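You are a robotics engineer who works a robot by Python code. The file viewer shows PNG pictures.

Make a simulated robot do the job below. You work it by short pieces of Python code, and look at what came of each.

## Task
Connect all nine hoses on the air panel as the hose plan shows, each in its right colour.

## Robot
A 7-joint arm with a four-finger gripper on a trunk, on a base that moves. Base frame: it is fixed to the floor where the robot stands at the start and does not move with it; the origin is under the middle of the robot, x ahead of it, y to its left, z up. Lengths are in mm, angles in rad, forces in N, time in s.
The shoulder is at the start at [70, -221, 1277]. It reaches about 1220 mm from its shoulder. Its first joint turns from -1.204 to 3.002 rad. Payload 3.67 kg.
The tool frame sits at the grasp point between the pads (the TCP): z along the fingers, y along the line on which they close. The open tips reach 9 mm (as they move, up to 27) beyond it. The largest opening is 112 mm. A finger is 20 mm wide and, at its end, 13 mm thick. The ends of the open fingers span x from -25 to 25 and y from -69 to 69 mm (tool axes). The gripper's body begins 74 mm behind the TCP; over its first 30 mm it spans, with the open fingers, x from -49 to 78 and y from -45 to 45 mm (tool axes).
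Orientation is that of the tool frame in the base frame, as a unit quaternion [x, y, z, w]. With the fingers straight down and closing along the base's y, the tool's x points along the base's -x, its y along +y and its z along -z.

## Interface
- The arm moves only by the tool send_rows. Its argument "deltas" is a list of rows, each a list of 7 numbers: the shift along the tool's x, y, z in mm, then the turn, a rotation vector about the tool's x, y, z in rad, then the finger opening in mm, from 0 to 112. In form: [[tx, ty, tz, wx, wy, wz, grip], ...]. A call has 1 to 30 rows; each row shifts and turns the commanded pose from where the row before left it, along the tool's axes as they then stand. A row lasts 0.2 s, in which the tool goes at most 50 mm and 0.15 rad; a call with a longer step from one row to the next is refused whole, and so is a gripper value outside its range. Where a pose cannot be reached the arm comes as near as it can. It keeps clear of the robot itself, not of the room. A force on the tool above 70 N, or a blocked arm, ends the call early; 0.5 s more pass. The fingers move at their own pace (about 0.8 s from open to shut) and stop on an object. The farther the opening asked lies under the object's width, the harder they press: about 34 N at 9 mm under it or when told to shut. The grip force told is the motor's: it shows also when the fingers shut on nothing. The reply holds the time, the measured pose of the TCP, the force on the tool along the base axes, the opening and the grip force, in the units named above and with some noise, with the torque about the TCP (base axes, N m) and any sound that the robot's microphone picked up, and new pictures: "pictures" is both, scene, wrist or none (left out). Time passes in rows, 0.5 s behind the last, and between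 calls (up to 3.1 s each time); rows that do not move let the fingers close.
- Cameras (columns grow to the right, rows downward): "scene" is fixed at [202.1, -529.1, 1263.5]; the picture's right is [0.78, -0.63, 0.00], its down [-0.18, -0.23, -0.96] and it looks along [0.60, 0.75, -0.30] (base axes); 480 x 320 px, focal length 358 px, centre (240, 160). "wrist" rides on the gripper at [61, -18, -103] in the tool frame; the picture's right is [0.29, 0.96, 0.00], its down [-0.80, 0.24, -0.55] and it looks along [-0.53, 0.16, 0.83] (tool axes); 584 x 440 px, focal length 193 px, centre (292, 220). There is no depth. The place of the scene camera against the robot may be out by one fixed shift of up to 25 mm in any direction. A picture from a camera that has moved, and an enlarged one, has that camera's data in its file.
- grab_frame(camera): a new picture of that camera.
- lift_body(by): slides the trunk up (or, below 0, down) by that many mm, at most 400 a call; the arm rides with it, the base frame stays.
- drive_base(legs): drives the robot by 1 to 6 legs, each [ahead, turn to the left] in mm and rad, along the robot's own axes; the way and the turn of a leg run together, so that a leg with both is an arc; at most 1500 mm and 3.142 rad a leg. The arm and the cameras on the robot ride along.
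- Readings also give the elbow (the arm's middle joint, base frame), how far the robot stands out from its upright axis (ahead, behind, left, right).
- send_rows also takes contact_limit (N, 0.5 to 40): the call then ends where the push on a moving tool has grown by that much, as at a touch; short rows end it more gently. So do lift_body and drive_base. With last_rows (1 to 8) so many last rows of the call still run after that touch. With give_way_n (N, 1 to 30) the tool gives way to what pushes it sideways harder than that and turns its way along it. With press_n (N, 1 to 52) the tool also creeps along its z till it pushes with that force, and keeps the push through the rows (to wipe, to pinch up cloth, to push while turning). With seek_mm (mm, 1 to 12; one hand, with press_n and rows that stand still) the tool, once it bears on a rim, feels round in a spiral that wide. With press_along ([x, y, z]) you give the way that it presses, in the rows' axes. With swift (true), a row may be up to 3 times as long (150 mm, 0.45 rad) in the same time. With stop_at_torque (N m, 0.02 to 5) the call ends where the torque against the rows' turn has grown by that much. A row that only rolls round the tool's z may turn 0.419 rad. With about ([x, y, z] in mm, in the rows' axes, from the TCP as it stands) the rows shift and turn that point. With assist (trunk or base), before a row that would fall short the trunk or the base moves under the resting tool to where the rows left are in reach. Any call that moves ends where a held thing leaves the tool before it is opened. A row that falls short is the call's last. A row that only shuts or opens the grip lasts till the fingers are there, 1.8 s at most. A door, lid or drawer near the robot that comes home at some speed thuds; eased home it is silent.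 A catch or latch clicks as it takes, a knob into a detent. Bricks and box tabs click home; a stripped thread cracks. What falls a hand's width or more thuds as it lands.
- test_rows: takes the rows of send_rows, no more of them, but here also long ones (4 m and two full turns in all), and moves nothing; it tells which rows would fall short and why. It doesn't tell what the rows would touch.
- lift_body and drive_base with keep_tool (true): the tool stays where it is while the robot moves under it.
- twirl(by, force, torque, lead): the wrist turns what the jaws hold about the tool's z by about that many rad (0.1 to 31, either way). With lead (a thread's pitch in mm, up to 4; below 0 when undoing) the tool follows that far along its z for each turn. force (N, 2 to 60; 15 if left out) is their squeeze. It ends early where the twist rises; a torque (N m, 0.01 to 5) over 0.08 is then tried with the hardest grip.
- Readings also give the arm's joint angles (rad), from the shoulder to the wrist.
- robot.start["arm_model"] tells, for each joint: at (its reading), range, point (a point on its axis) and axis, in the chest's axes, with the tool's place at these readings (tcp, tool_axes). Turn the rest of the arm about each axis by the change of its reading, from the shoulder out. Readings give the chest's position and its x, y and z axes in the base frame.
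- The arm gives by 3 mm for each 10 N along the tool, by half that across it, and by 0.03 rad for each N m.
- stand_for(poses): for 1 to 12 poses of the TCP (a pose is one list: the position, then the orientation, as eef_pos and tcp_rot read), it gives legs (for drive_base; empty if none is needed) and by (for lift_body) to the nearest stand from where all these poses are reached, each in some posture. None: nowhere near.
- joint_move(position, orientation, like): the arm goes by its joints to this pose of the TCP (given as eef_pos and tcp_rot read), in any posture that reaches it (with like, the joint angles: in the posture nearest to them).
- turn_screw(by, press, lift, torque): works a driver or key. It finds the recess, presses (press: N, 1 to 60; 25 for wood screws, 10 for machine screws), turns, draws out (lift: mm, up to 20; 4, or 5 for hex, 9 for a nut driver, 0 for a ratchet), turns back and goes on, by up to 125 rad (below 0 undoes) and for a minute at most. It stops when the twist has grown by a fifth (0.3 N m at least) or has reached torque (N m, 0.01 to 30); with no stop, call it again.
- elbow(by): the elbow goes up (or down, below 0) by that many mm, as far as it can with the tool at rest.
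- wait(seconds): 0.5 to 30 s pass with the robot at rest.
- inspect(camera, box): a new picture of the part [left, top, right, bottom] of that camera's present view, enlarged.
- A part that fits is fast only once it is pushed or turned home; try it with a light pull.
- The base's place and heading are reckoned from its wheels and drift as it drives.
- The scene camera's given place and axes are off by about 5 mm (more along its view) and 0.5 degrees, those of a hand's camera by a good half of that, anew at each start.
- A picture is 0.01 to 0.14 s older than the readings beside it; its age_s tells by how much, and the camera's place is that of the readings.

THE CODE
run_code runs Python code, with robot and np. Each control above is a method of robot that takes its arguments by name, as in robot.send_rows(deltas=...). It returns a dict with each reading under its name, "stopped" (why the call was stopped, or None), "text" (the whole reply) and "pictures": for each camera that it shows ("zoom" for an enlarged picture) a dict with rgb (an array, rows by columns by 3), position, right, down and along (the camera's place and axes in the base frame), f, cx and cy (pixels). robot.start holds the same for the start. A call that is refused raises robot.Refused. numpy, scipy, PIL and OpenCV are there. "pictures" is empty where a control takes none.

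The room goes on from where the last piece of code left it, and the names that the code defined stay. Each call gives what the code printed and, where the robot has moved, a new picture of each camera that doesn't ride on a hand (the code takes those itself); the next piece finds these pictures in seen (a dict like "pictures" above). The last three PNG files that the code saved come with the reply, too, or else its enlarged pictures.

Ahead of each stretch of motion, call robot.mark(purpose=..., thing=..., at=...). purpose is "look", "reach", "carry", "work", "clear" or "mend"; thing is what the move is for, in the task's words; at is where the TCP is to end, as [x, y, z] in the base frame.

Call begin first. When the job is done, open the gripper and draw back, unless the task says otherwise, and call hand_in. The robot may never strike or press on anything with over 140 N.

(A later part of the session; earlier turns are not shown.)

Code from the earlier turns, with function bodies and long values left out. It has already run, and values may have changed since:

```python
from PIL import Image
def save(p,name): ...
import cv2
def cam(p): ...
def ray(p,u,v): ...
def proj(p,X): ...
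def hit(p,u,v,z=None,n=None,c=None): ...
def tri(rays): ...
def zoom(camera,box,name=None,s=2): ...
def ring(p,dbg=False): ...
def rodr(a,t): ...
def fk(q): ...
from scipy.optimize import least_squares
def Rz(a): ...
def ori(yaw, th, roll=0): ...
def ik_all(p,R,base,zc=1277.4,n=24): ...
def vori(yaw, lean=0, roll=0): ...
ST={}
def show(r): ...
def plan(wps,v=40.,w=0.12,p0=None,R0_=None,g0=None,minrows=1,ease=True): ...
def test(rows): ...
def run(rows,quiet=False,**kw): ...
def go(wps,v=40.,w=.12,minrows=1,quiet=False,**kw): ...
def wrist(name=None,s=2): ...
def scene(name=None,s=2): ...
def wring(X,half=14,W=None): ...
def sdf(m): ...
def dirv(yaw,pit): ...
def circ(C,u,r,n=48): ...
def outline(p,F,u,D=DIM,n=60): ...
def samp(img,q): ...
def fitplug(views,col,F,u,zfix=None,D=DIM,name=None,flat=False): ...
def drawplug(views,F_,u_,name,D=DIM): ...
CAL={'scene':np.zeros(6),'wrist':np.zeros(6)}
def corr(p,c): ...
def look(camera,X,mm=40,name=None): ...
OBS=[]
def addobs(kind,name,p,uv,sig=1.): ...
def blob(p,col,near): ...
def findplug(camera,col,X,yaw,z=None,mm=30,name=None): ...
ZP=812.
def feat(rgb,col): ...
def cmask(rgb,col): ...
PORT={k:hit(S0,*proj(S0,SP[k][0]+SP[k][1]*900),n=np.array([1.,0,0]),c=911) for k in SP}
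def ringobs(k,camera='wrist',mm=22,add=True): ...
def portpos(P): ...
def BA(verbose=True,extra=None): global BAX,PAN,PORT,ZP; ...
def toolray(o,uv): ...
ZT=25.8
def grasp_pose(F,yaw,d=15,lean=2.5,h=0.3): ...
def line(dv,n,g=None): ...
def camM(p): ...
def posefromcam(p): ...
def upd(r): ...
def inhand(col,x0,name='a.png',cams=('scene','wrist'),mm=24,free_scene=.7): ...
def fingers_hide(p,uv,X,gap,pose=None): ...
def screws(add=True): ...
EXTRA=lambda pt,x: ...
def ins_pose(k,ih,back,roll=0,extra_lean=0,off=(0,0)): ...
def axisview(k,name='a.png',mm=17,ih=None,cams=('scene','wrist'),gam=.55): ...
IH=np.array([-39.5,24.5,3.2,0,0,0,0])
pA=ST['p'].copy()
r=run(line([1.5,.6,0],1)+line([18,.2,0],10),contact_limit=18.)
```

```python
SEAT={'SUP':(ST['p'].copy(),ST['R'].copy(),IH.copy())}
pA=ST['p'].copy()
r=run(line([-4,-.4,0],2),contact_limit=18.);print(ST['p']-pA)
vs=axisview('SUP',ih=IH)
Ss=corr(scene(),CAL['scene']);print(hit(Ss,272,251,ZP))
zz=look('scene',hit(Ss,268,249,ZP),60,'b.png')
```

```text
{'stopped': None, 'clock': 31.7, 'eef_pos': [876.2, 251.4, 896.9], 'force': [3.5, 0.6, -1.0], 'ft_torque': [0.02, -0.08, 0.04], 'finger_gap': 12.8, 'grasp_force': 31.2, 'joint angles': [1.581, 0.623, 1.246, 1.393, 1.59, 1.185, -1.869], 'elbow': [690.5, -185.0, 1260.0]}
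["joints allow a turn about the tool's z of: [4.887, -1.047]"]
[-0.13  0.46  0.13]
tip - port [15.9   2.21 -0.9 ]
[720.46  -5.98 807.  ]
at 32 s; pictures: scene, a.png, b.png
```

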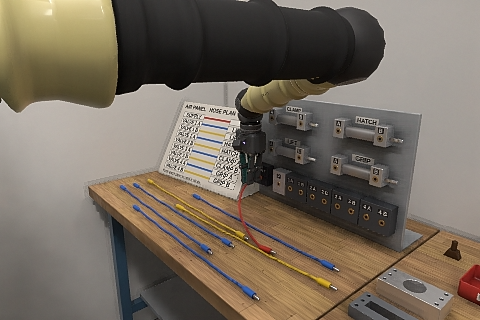

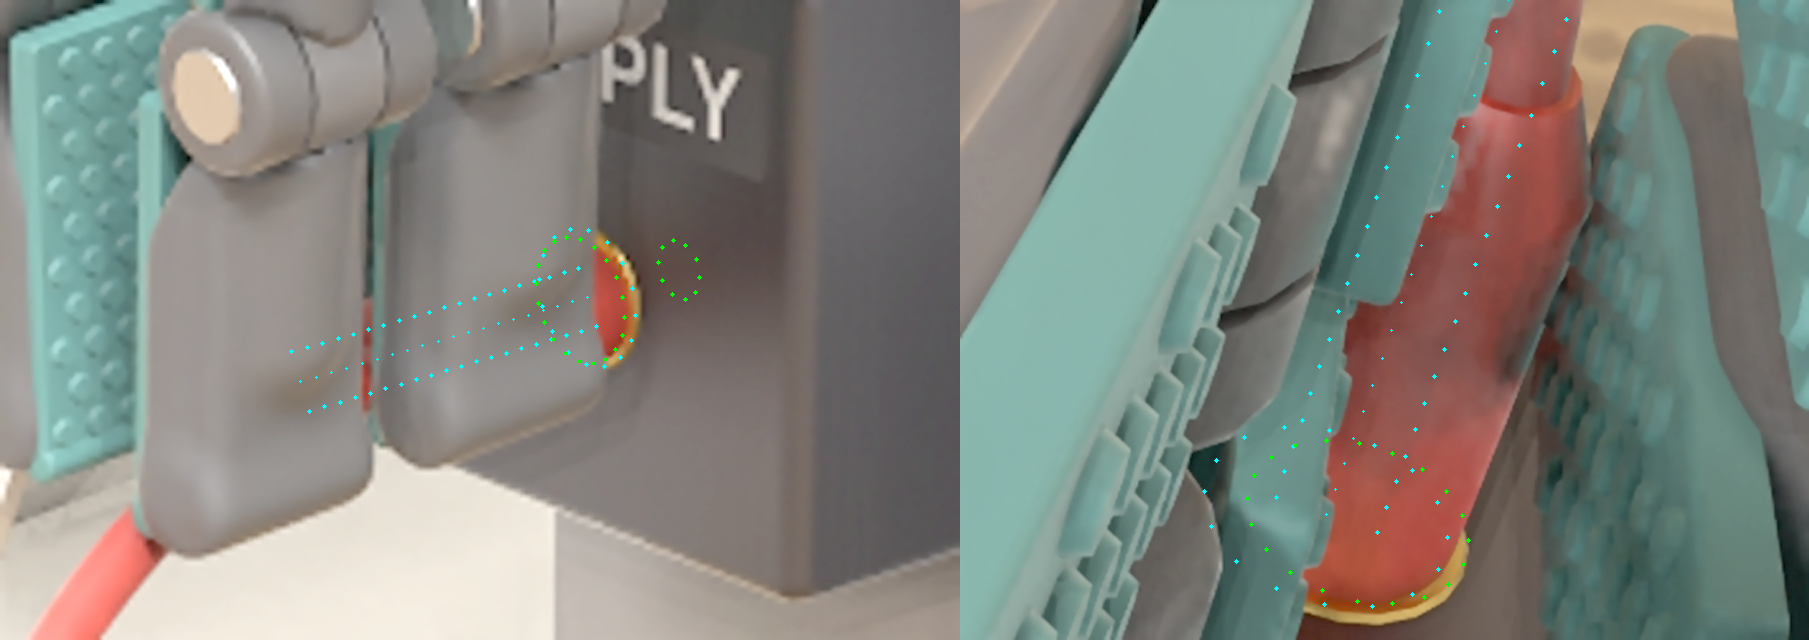

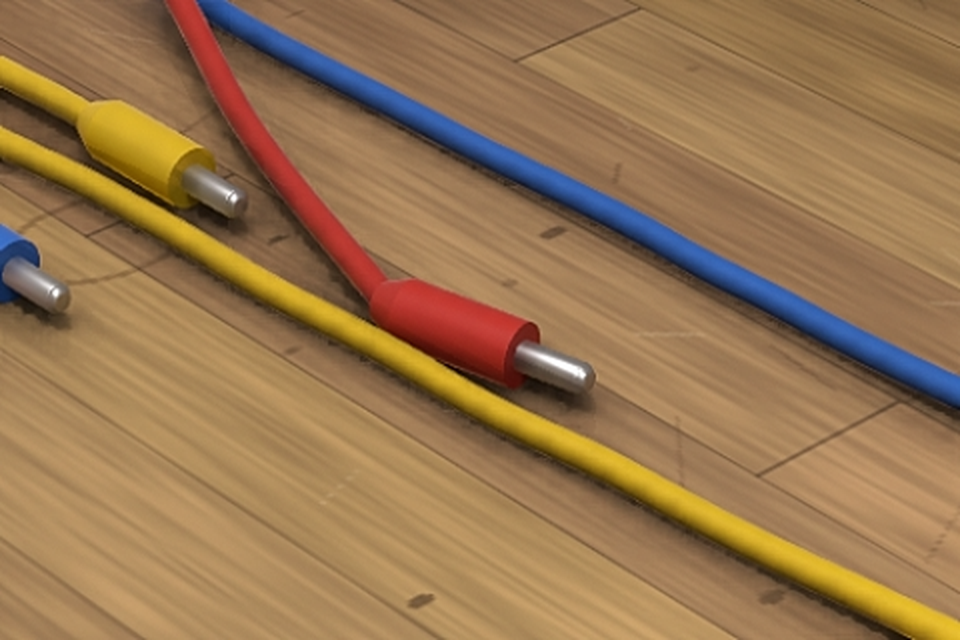

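```python
F,u,q,p=findplug('scene','red',(724,-10),-75,name='b.png');yaw=np.degrees(np.arctan2(u[1],u[0]));print(F,yaw,q)
TAB=828.0-1.0-ZT+0.3
gp,gR=grasp_pose(F,yaw,d=16)
p0=ST['p'].copy()
robot.mark(purpose='clear',thing='red hose',at=(p0+[-8,0,25]).round().tolist())
rows=line([1,0,0],1,g=18)+line([0,0,0],1,g=24)
r=run(rows,quiet=True)
robot.mark(purpose='reach',thing='red hose',at=gp.round().tolist())
r=go([(p0+[-6,0,22],None,26),([830,215,945],vori(-15,3),30),([745,80,915],vori(yaw+10,2.5),30),(gp+[0,0,42],gR,30)],v=38)
wrist('c.png');scene('a.png');
```

```text
[717.17  -5.16 807.  ] -77.56463108412979 0.8166666666666667
{'stopped': None, 'clock': 36.0, 'eef_pos': [709.4, 36.0, 871.4], 'force': [0.2, 0.1, 0.0], 'ft_torque': [0.01, -0.01, 0.0], 'finger_gap': 29.4, 'grasp_force': 0.0, 'joint angles': [1.669, 1.026, 1.077, 1.998, 1.429, 1.225, -0.291], 'elbow': [637.1, -389.1, 1279.0]}
["joints allow a turn about the tool's z of: [3.316, -2.618]"]
pos err [2.41 0.69 0.75] rot err [-0.38  0.06  0.  ]
at 36 s; pictures: scene, b.png, c.png, a.png
```

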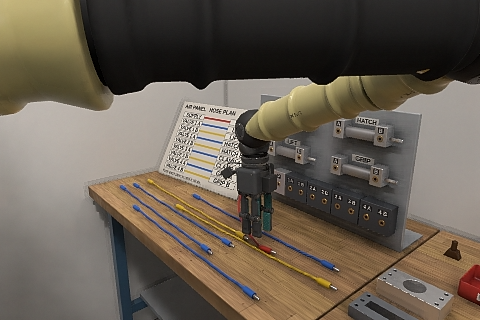

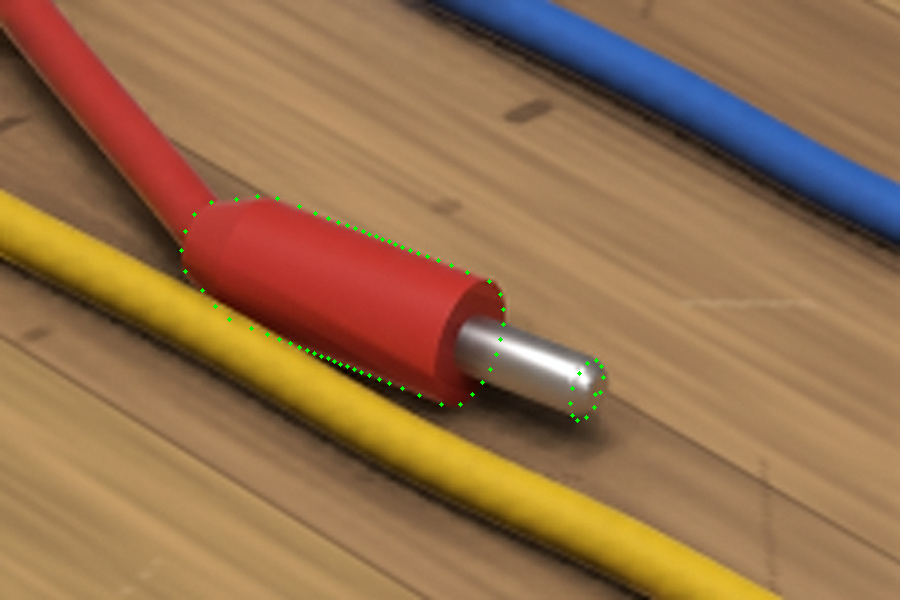

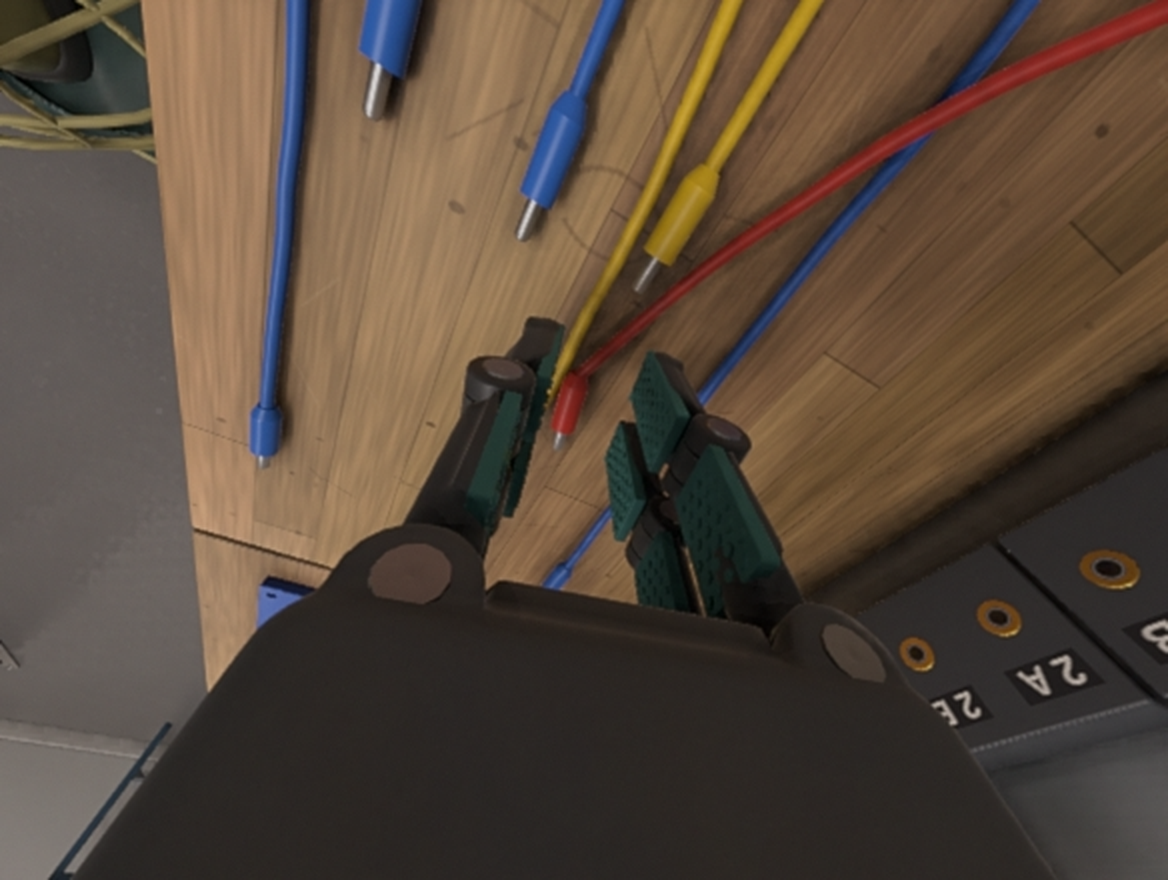

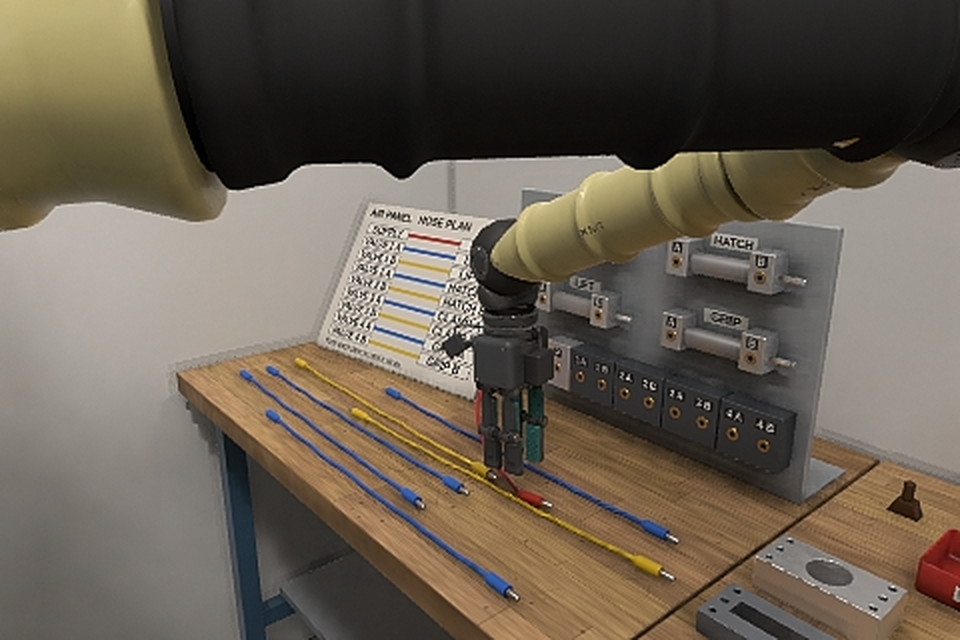

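```python
def rectify(p,c,half,z,res):
    n=int(2*half*res);g=(np.arange(n)+.5)/res-half
    X=np.stack([np.broadcast_to((c[0]-g)[:,None],(n,n)),np.broadcast_to((c[1]-g)[None,:],(n,n)),np.full((n,n),z)],-1)
    q=proj(p,X.reshape(-1,3)).reshape(n,n,2)-.5
    return cv2.remap(p['rgb'],q[...,0].astype(np.float32),q[...,1].astype(np.float32),cv2.INTER_CUBIC)
def topview(c,half=70,feet=(),cams=('wrist','scene'),z=None,name='a.png',px=800):
    z=TAB+3 if z is None else z;res=px/2/half;ims=[]
    st=20 if half<120 else 50
    for cm in cams:
        p=look(cm,[c[0],c[1],z],half*(1.15 if cm=='wrist' else .9));im=rectify(p,c,half,z,res)
        to=lambda X:(int((c[1]-X[1]+half)*res),int((c[0]-X[0]+half)*res))
        for x in np.arange(np.ceil((c[0]-half)/st)*st,c[0]+half,st):
            cv2.putText(im,'x%d'%x,(2,to((x,0))[1]+4),0,.45,(255,255,255),1)
            for y in np.arange(np.ceil((c[1]-half)/st)*st,c[1]+half,st): cv2.drawMarker(im,to((x,y)),(255,255,255),0,6,1)
        for y in np.arange(np.ceil((c[1]-half)/st)*st,c[1]+half,st): cv2.putText(im,'%d'%y,(to((0,y))[0]-12,14),0,.45,(255,255,255),1)
        for (gp,gR,g),colr in zip(feet,[(0,255,0),(255,0,255),(0,255,255)]):
            for sx in(1,-1):
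                for sy in(1,-1):
                    pts=[to(gp+gR@np.array([sx*a,sy*(g/2+b),26])) for a,b in((5,0),(25,0),(25,13),(5,13))]
                    cv2.polylines(im,[np.array(pts)],True,colr,1)
        ims.append(im)
    Image.fromarray(np.hstack(ims)).save(name)
F,u,q,p=findplug('wrist','red',F,yaw,name='b.png');yaw=np.degrees(np.arctan2(u[1],u[0]));print(F,yaw,q)
for k in ('1B','2A','2B'): ringobs(k,mm=18)
screws()
g1=grasp_pose(F,-92,d=16);g2=grasp_pose(F+[22,0,0],-92,d=16)
topview([725,30],75,feet=[(*g1,30),(*g2,20)])
```

```text
[717.77  -4.79 807.  ] -76.48731513699619 0.9166666666666666
[('sA', 74, [-0.11, -0.11]), ('sB', 77, [-0.18, 0.02]), ('sC', 71, [-0.17, 0.03]), ('sD', 68, [-0.04, -0.04])]
at 36 s; pictures: b.png, a.png
```

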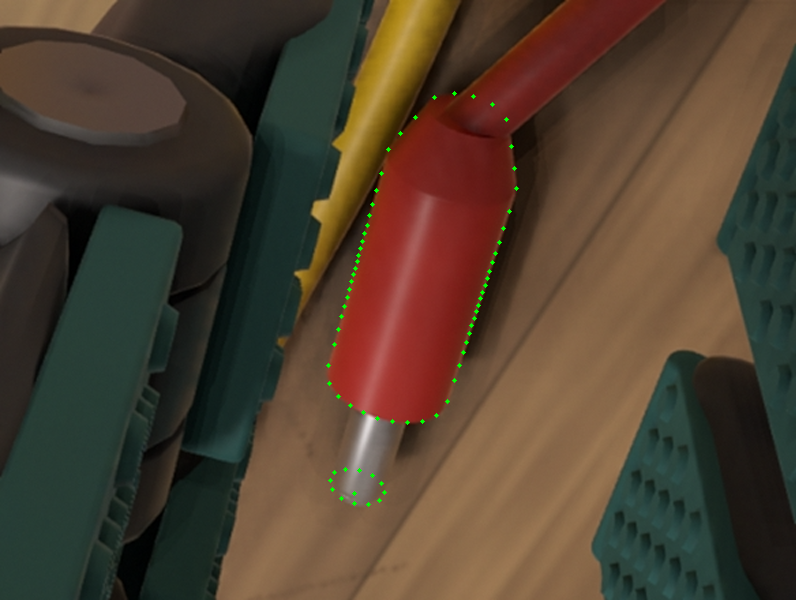

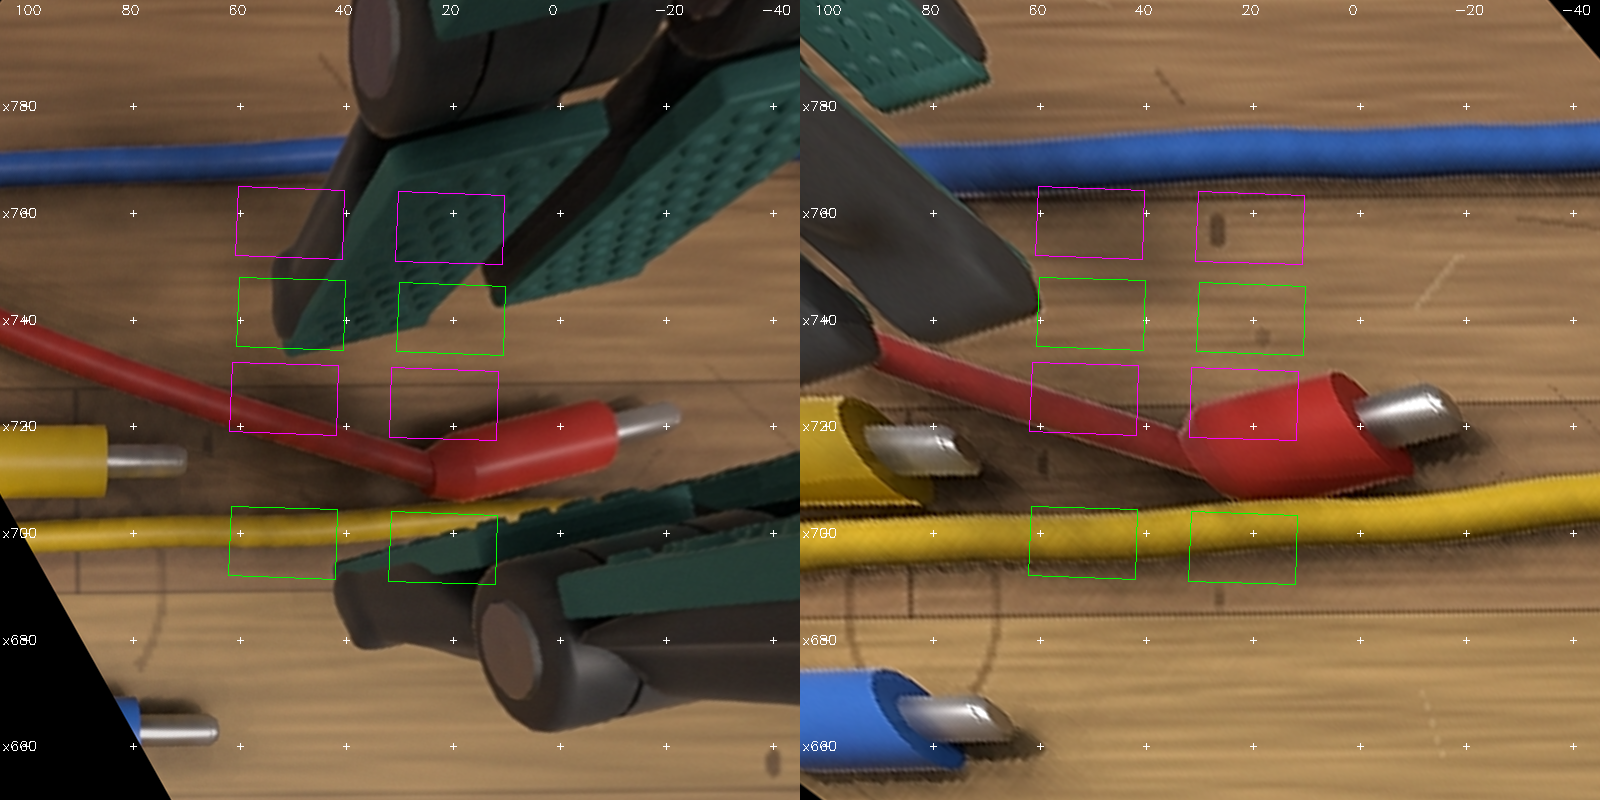

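```python
ga,Ra=grasp_pose(np.array([716.5,-4.8,0]),-92,d=16,lean=0,h=7.3)
gb,Rb=grasp_pose(np.array([733.5,-4.8,0]),-92,d=16,lean=0,h=7.0)
rows=plan([(ga+[0,0,14],Ra,29),(ga,Ra,29)],v=14)
rows+=plan([(gb,Rb,20)],v=5,p0=ga,R0_=Ra,g0=29)
r=run(rows);print(ST['p']-gb)
F,u,q,p=findplug('wrist','red',[729,-5],-90,name='b.png');yaw=np.degrees(np.arctan2(u[1],u[0]));print(F,yaw,q)
topview([725,30],75,feet=[(ST['p'],ST['R'],20)])
```

```text
{'stopped': None, 'clock': 38.5, 'eef_pos': [734.9, 35.8, 833.7], 'force': [-0.6, -0.5, 0.0], 'ft_torque': [-0.02, 0.0, 0.03], 'finger_gap': 20.5, 'grasp_force': 0.6, 'joint angles': [1.616, 1.023, 1.07, 1.918, 1.433, 1.126, -0.11], 'elbow': [636.1, -387.4, 1264.4]}
["joints allow a turn about the tool's z of: [3.142, -2.793]"]
[-0.69 -1.09 -0.98]
[737.52  -3.74 807.  ] -69.20718680506515 0.8333333333333334
at 39 s; pictures: scene, b.png, a.png
```

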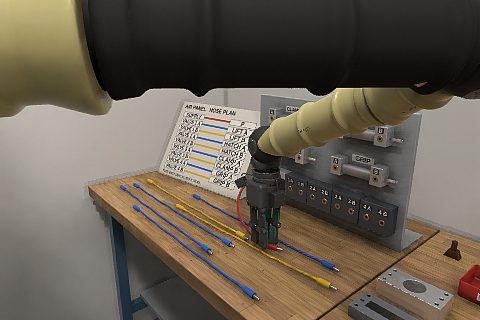

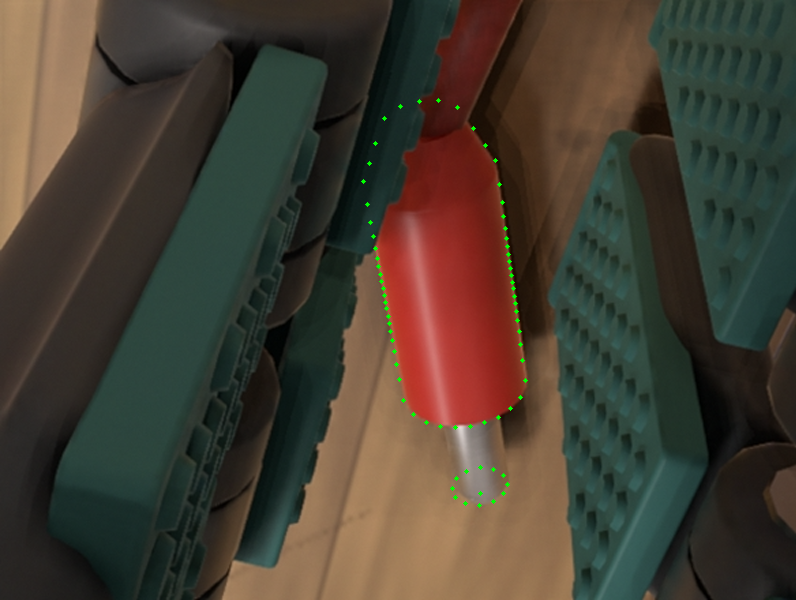

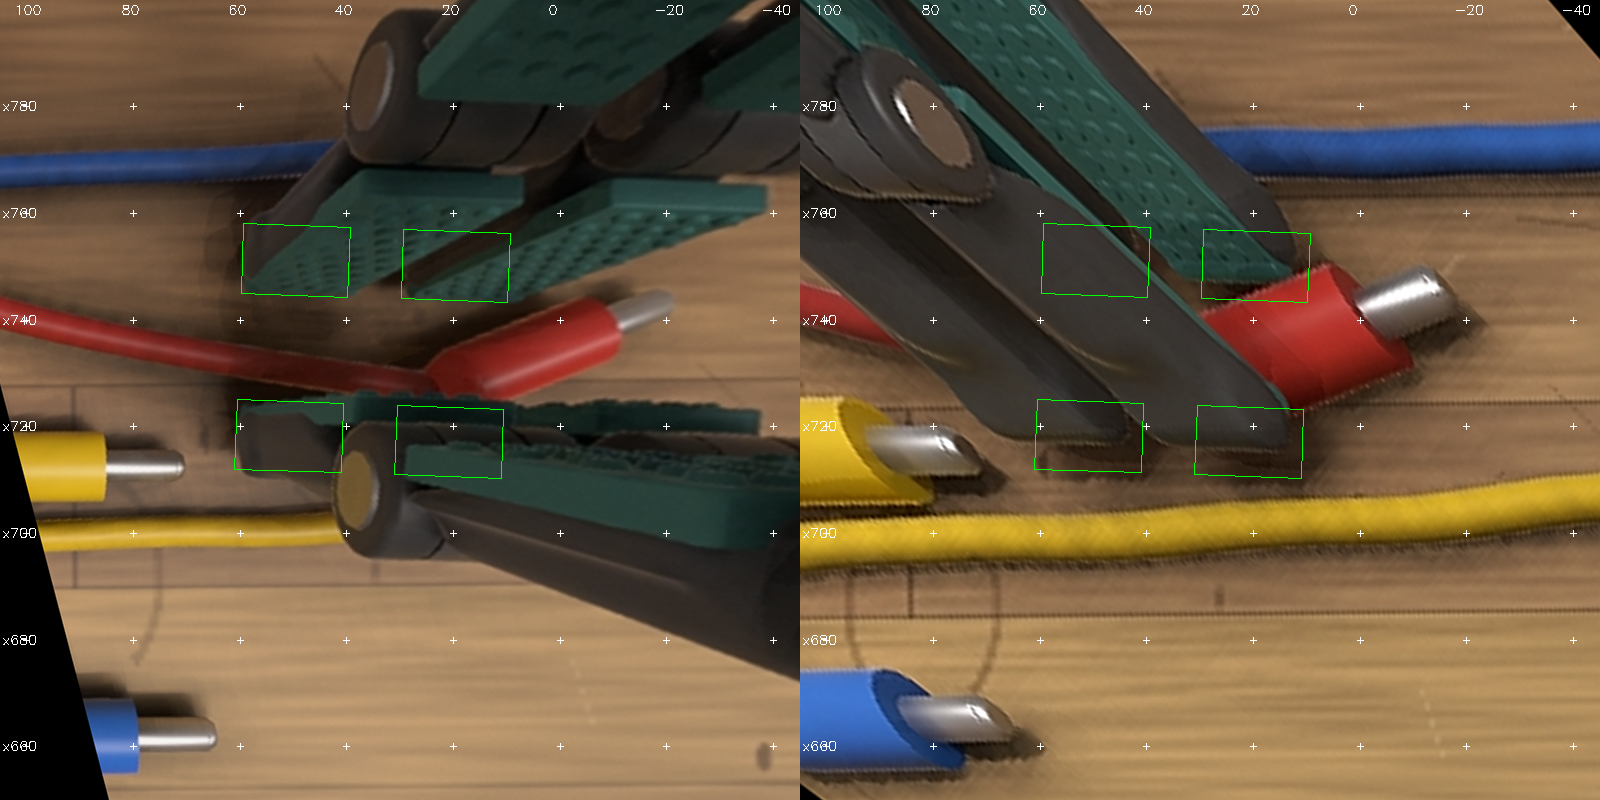

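```python
ga,Ra=grasp_pose(np.array([733.5,-5.5,0]),-91,d=3,lean=2.5,h=2.0)
gb,Rb=grasp_pose(np.array([733.5,-5.5,0]),-91,d=16,lean=2.5,h=2.0)
rows=plan([(ga+[2,0,0],Ra,24)],v=5)
rows+=plan([(ga,Ra,14)],v=5,p0=ga+[2,0,0],R0_=Ra,g0=14,minrows=2)
rows+=[[0,0,0,0,0,0,19.]]
rows+=plan([(gb,Rb,19)],v=6,p0=ga,R0_=Ra,g0=19)
r=run(rows);print(ST['p']-gb)
F,u,q,p=findplug('wrist','red',[733,-5],-88,name='b.png');yaw=np.degrees(np.arctan2(u[1],u[0]));print(F,yaw,q,ST['R'].T@(F-ST['p']))
topview([725,30],75,feet=[(ST['p'],ST['R'],19)])
```

```text
{'stopped': None, 'clock': 41.6, 'eef_pos': [733.2, 37.4, 833.0], 'force': [-0.4, 0.2, -0.8], 'ft_torque': [0.01, 0.03, 0.03], 'finger_gap': 19.0, 'grasp_force': 0.0, 'joint angles': [1.63, 0.998, 1.058, 1.916, 1.428, 1.168, -0.103], 'elbow': [642.7, -375.0, 1265.9]}
["joints allow a turn about the tool's z of: [3.142, -2.793]"]
[-0.75  1.39  1.26]
Traceback (most recent call last):
  File "code45", line 8, in <module>
    F,u,q,p=findplug('wrist','red',[733,-5],-88,name='b.png');yaw=np.degrees(np.arctan2(u[1],u[0]));print(F,yaw,q,ST['R'].T@(F-ST['p']))
            ~~~~~~~~^^^^^^^^^^^^^^^^^^^^^^^^^^^^^^^^^^^^^^^^^
  File "code17", line 11, in findplug
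    F=hit(p,*b,z)+u*14.5
      ~~~^^^^^^^^
TypeError: Value after * must be an iterable, not NoneType
at 42 s; pictures: scene, 303_zoom.png
```

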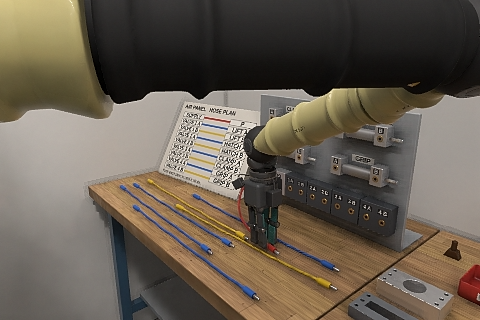

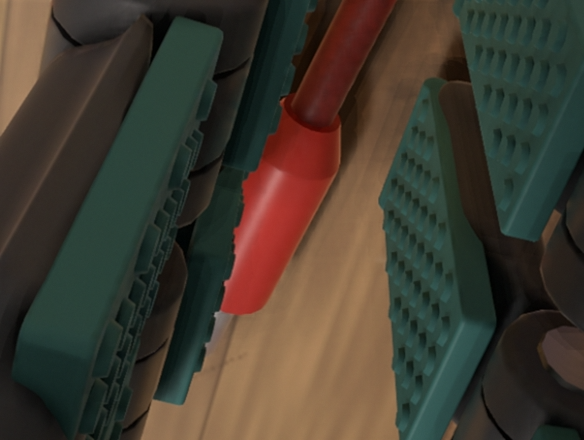

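```python
def ontable(col,F,yaw,cams=('wrist',),name='b.png',z=None,free=False,mm=26,pit=0):
    z=ZP if z is None else z;gap=ST['r']['finger_gap']
    x=np.array([F[0],F[1],z,yaw/2,pit/2],float)
    un=lambda x:(np.array([x[0],x[1],x[2] if free else z]),dirv(np.radians(2*x[3]),np.radians(2*x[4]) if free else 0))
    F,u=un(x);vs=[look(c,F-u*10,mm) for c in cams];S=[sdf(cmask(p['rgb'],col)) for p in vs]
    for sc,ls in((2,'soft_l1'),(.8,'cauchy'),(.4,'cauchy'),(.25,'cauchy')):
        F,u=un(x);W=[]
        for p in vs:
            ol=outline(p,F,u,n=120);w=~fingers_hide(p,ol,F-u*13,gap);k=p['f']/((F-p['position'])@p['along'])
            w&=np.linalg.norm(ol-proj(p,F-u*33),axis=1)>4.2*k
            if (p['position']-F)@u>0:
                a=proj(p,F);b=proj(p,F+u*14);t=np.clip((ol-a)@(b-a)/((b-a)@(b-a)),0,1);w&=np.linalg.norm(ol-a-t[:,None]*(b-a),axis=1)>3.6*k
            W.append(w)
        def f(x):
            F_,u_=un(x);return np.concatenate([(samp(s,outline(p,F_,u_,n=120))*((F_-p['position'])@p['along'])/p['f'])[w] for p,s,w in zip(vs,S,W)])
        xx=x.copy();x=xx+least_squares(lambda d:np.r_[f(xx+d-1),.02*(d-1)],np.ones(5),loss=ls,f_scale=sc,diff_step=.03).x-1
    F,u=un(x);ims=[]
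    for p,w in zip(vs,W):
        k=500/p['rgb'].shape[0];im=cv2.resize(p['rgb'],None,fx=k,fy=k,interpolation=cv2.INTER_CUBIC)
        for q in np.vstack([outline(p,F,u,n=120)[w],proj(p,circ(F+u*13.5,u,3,12))]): cv2.circle(im,(int(q[0]*k),int(q[1]*k)),2,(0,255,0),-1)
        ims.append(im)
    Image.fromarray(np.hstack(ims)).save(name)
    print('plug',F,'yaw',round(2*x[3],1),'pitch',round(2*x[4],1),'q',np.mean(abs(f(x))<.35).round(2),[int(w.sum()) for w in W],'tool',ST['R'].T@(F-ST['p']))
    return F,2*x[3]
F,yaw=ontable('red',[730,-5],-97,cams=('wrist','scene'))
topview([725,30],75,feet=[(ST['p'],ST['R'],19)])
```

```text
plug [725.96  -9.51 807.  ] yaw -97.5 pitch 0.0 q 0.59 [49, 91] tool [-46.48  -6.86  26.67]
at 42 s; pictures: b.png, a.png
```

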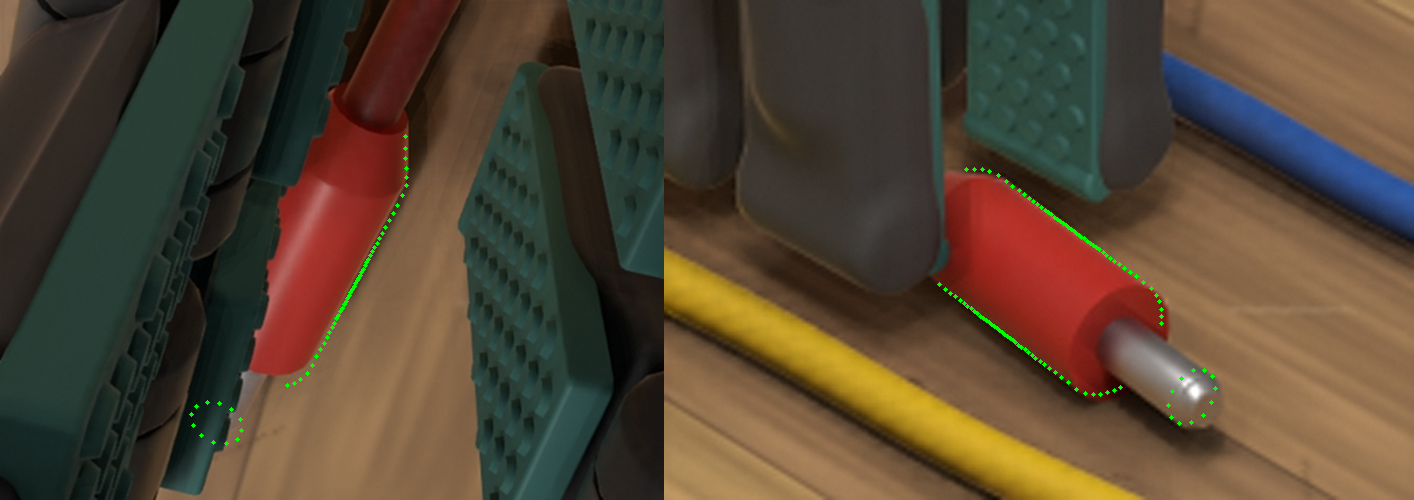

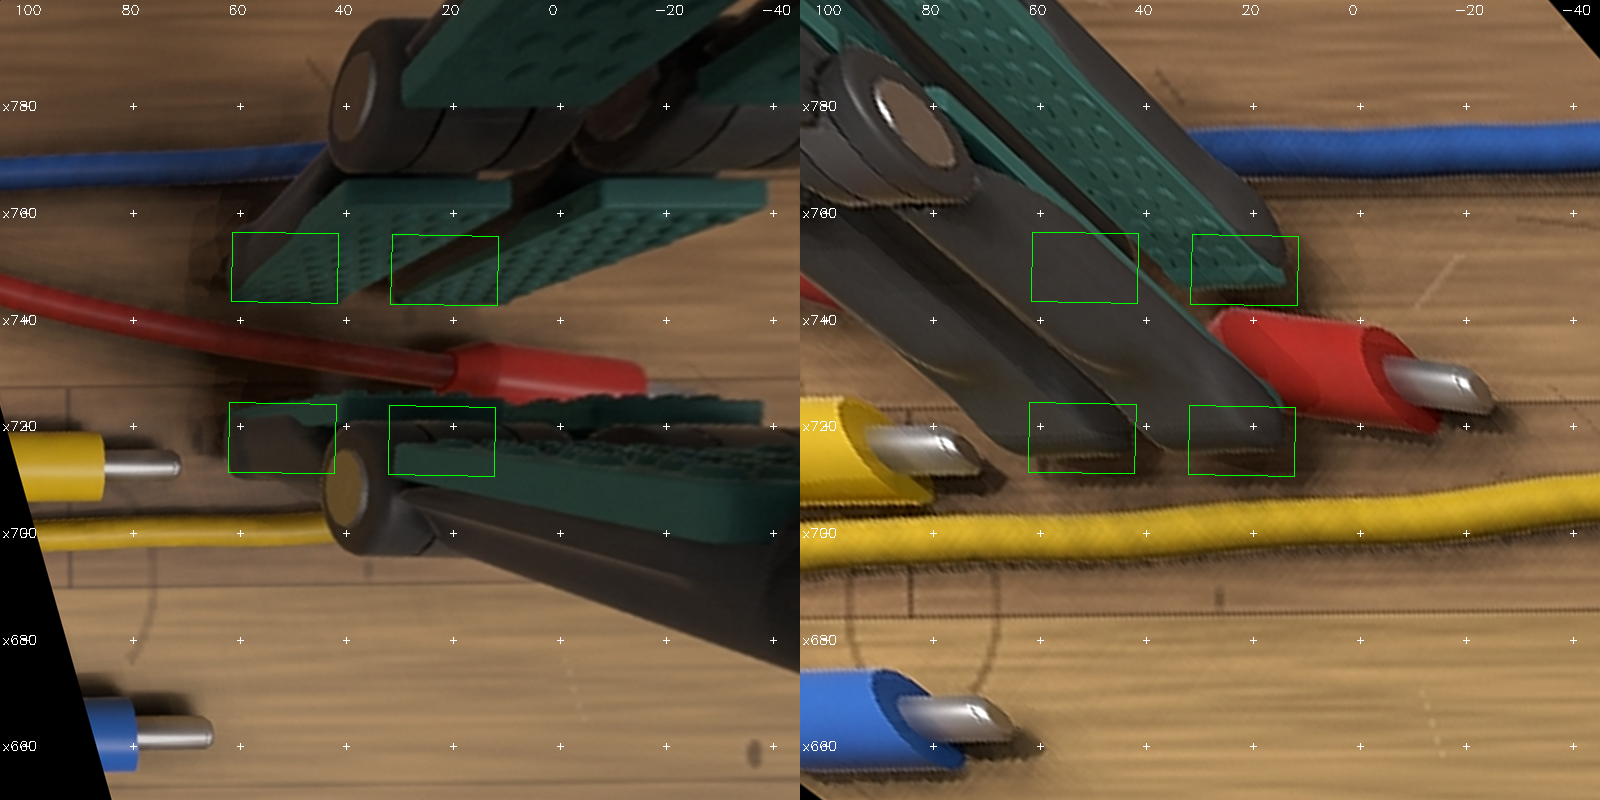

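```python
def touch_close(F,yaw,d=15.5,lean=2.5,g=19,hpre=2.0,v=5,lim=2.5):
    gp,gR=grasp_pose(F,yaw,d=d,lean=lean,h=hpre)
    rows=plan([(gp,gR,g)],v=v,ease=False)
    dz=gR.T@np.array([0,0,-1.])
    rows+=[[*map(float,dz*1.0),0,0,0,float(g)] for _ in range(int(hpre+3))]
    rows+=[[*map(float,dz*.2),0,0,0,12.],[*map(float,dz*.2),0,0,0,2.],[0,0,0,0,0,0,2.]]
    r=run(rows,contact_limit=lim,last_rows=3);print('vs plan',ST['p']-grasp_pose(F,yaw,d=d,lean=lean,h=0)[0]);return r
r=touch_close(np.array([728,-9.,0]),-98,d=15.5)
IH=inhand('red',[-40.5,24.3,2.5])
```

```text
{'stopped': None, 'clock': 44.8, 'eef_pos': [733.9, 32.4, 827.7], 'force': [0.2, -0.5, -0.1], 'ft_torque': [0.01, -0.03, 0.01], 'finger_gap': 12.9, 'grasp_force': 30.8, 'joint angles': [1.627, 1.009, 1.056, 1.911, 1.433, 1.159, 0.007], 'elbow': [641.7, -379.6, 1261.2]}
["joints allow a turn about the tool's z of: [2.967, -2.967]", 'a touch in row 7; it went on from row 8']
vs plan [ 0.23 -0.81 -1.54]
in hand x,z,pitch,y,yaw,shift [-40.55  22.74   2.09  -0.83   0.88   1.85  -0.46] q 0.98 [79, 53] world pitch 0.3
at 45 s; pictures: scene, a.png
```

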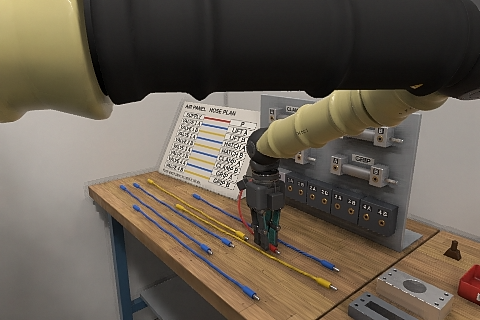

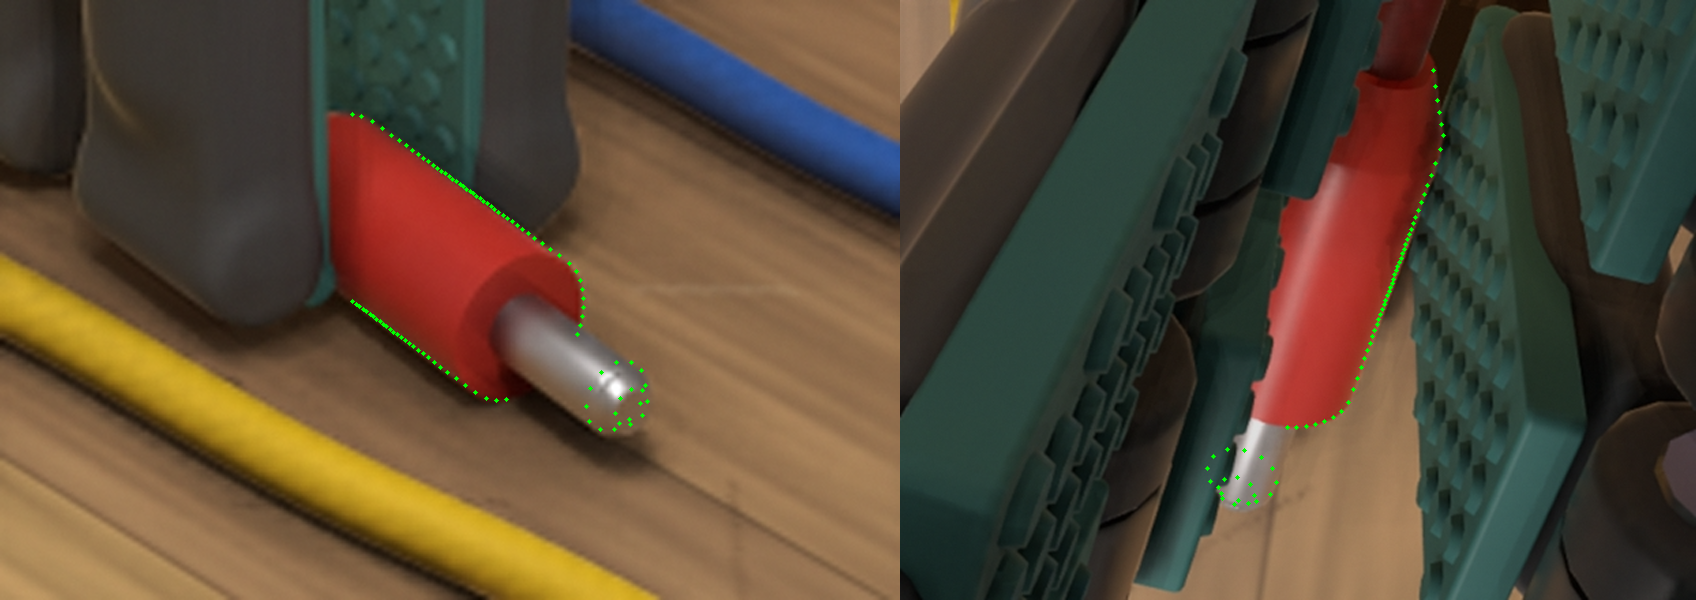

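```python
IH=np.array([-41.0,23.3,2.4,0,0,0,0])
OFF=np.array([0.9,0.])
pi_,Ri=ins_pose('P',IH,22,roll=2,extra_lean=.8,off=OFF)
robot.mark(purpose='carry',thing='red hose',at=(pi_+[22,0,0]).round().tolist())
p0=ST['p'].copy()
r=go([(p0+[2,3,30],None,2),([790,110,905],vori(-35,3),2),(pi_+[-18,-3,2],Ri,2),(pi_,Ri,2)],v=30)
scene('b.png')
vs=axisview('P',ih=IH)
```

```text
{'stopped': None, 'clock': 48.8, 'eef_pos': [854.2, 171.5, 897.4], 'force': [0.4, -0.9, -0.2], 'ft_torque': [0.0, 0.01, 0.01], 'finger_gap': 12.9, 'grasp_force': 31.4, 'joint angles': [1.658, 0.757, 1.136, 1.562, 1.599, 1.148, -1.85], 'elbow': [681.9, -260.1, 1291.8]}
["joints allow a turn about the tool's z of: [4.887, -1.047]"]
pos err [-0.33 -1.48 -0.56] rot err [ 0.07  0.14 -0.08]
tip - port [-7.38 -0.71 -0.7 ]
at 49 s; pictures: scene, b.png, a.png
```

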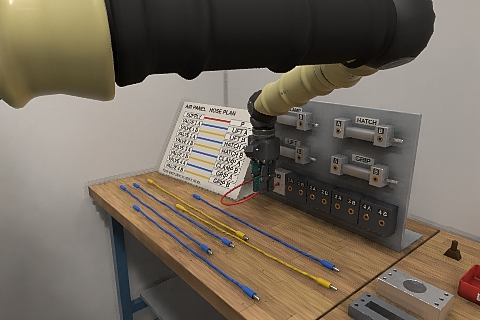

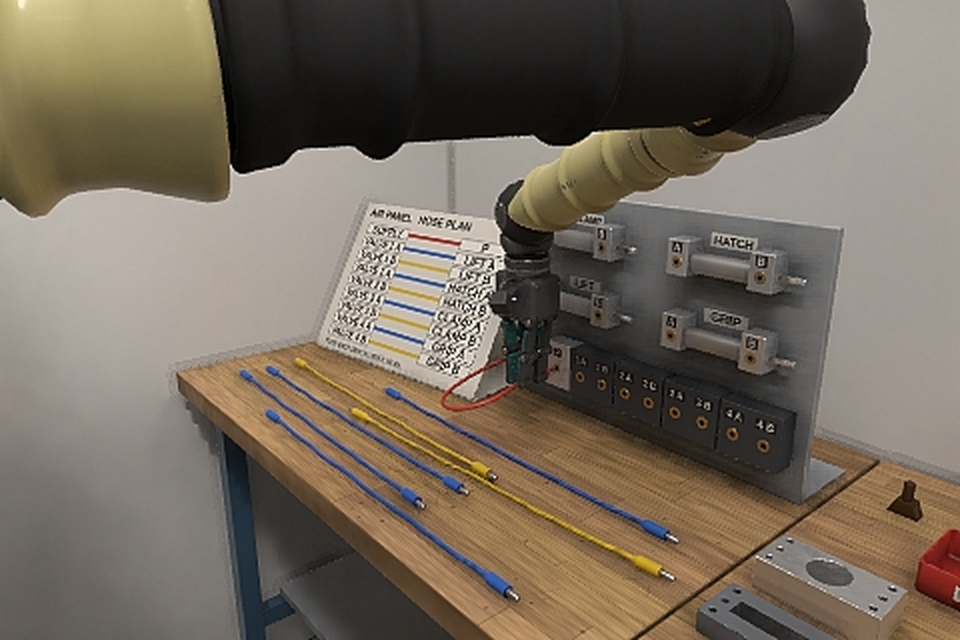

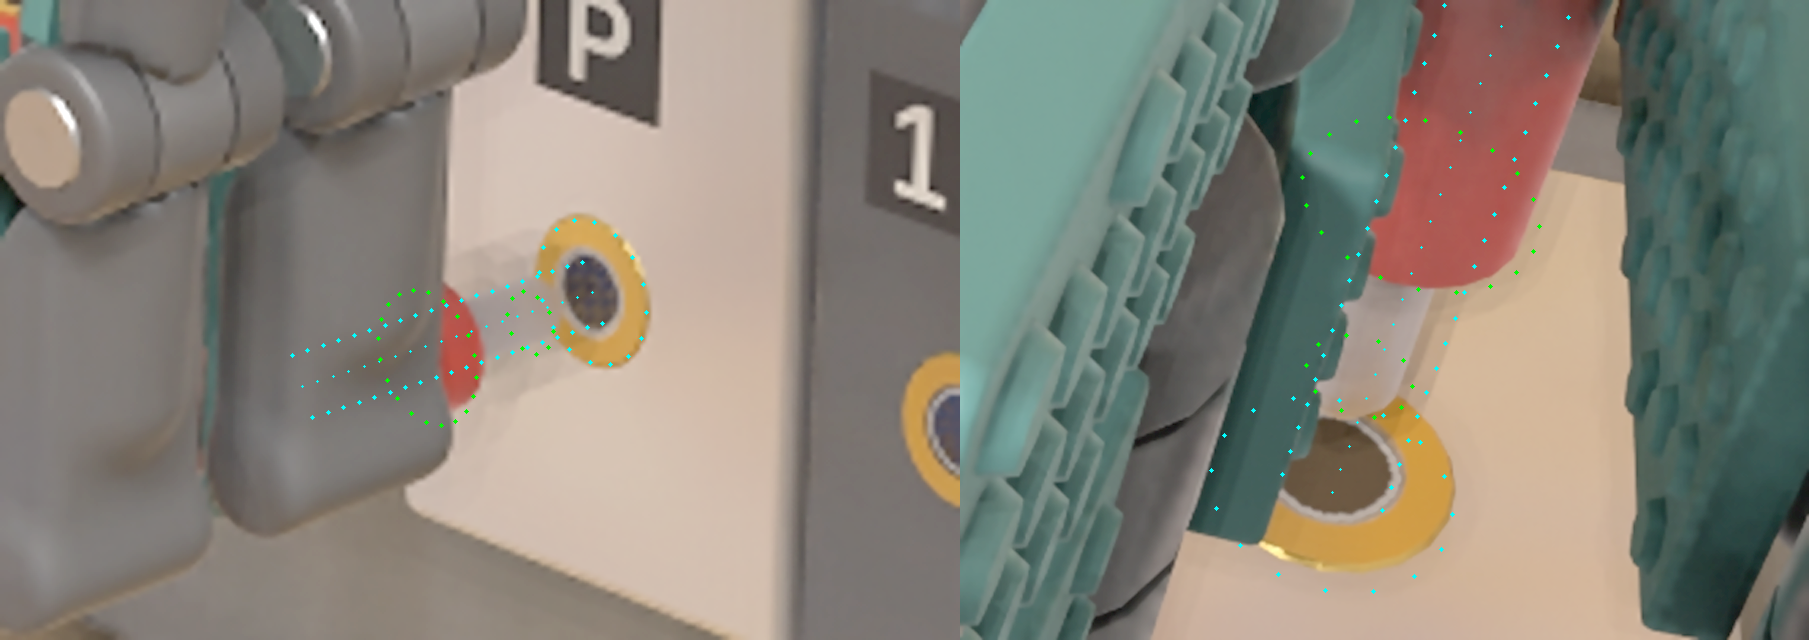

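```python
def tipoff(k,ih):
    an=np.radians(ih[2]);pr=(ST['p']+np.array(ST['r']['eef_pos']))/2
    return pr+ST['R']@np.array([ih[0]-15*np.cos(an),0,ih[1]+15*np.sin(an)])-PORT[k]
def push(k,ih,dy,dz,thing,lim=18.,over=1.6):
    t=tipoff(k,ih);L=15.9-t[0]+over;a=max(-t[0]-3,1.5);n=dirv(PAN[3]/1000,0)
    robot.mark(purpose='work',thing=thing,at=(ST['p']+n*(L-over)).round().tolist())
    rows=line(n*a+[0,dy,dz],2)+line(n*(L-a),int(np.ceil((L-a)/2.2)))
    r=run(rows,contact_limit=lim);print('tip-port',tipoff(k,ih));SEAT[k]=(tipoff(k,ih),r['force'],ih.copy());return r
print(tipoff('P',IH))
r=push('P',IH,2.1,0.1,'red hose')
vs=axisview('P',ih=IH)
```

```text
[-7.57 -0.64  0.29]
{'stopped': None, 'clock': 51.5, 'eef_pos': [872.0, 173.0, 896.1], 'force': [-13.5, -7.0, 0.7], 'ft_torque': [-0.19, 0.31, -0.33], 'finger_gap': 12.9, 'grasp_force': 32.0, 'joint angles': [1.649, 0.735, 1.141, 1.494, 1.632, 1.159, -1.892], 'elbow': [684.6, -244.8, 1287.5]}
["joints allow a turn about the tool's z of: [4.887, -1.047]"]
tip-port [10.5   1.26 -0.33]
tip - port [11.15  2.14 -0.09]
at 51 s; pictures: scene, a.png
```

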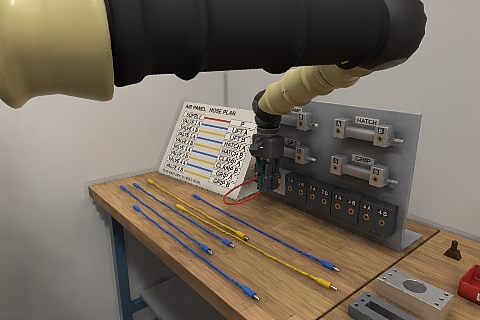

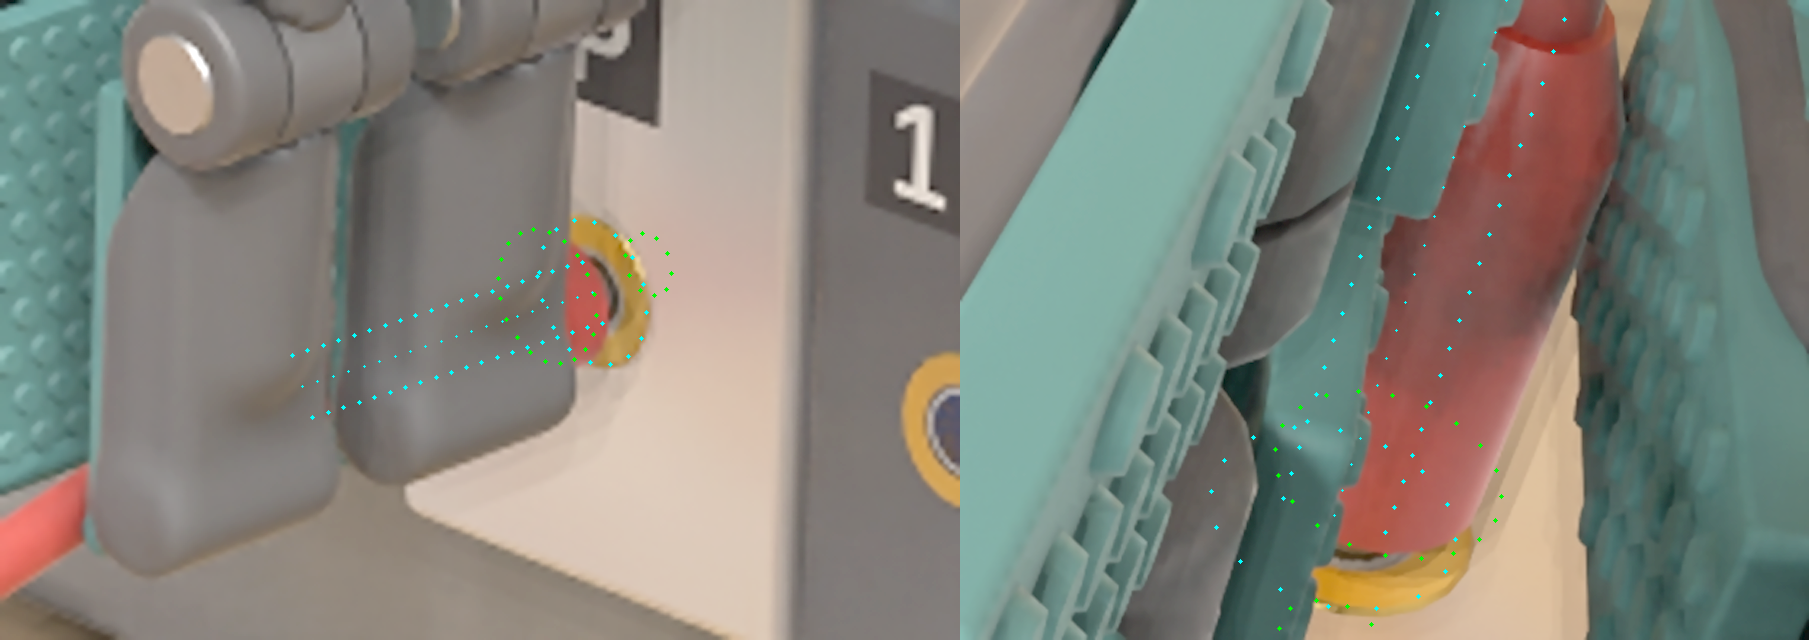

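```python
r=run(line([1.5,-1.5,0],1)+line([4,-.3,0],3),contact_limit=14.);print(tipoff('P',IH))
vs=axisview('P',ih=IH)
```

```text
{'stopped': "stopped in row 4: the force on the tool changed by as much as was asked; the commanded pose now lies on the row's line, as far along as the tool got", 'clock': 53.1, 'eef_pos': [876.9, 173.1, 897.0], 'force': [-5.5, -3.4, 0.4], 'ft_torque': [-0.02, 0.08, -0.13], 'finger_gap': 12.9, 'grasp_force': 31.3, 'joint angles': [1.649, 0.733, 1.14, 1.487, 1.634, 1.159, -1.902], 'elbow': [684.2, -241.7, 1287.5]}
["joints allow a turn about the tool's z of: [4.887, -1.047]", 'heard: snap', "stopped in row 4: the force on the tool changed by as much as was asked; the commanded pose now lies on the row's line, as far along as the tool got"]
[14.76  0.92 -0.29]
tip - port [14.77  1.29 -0.95]
at 53 s; pictures: scene, a.png
```

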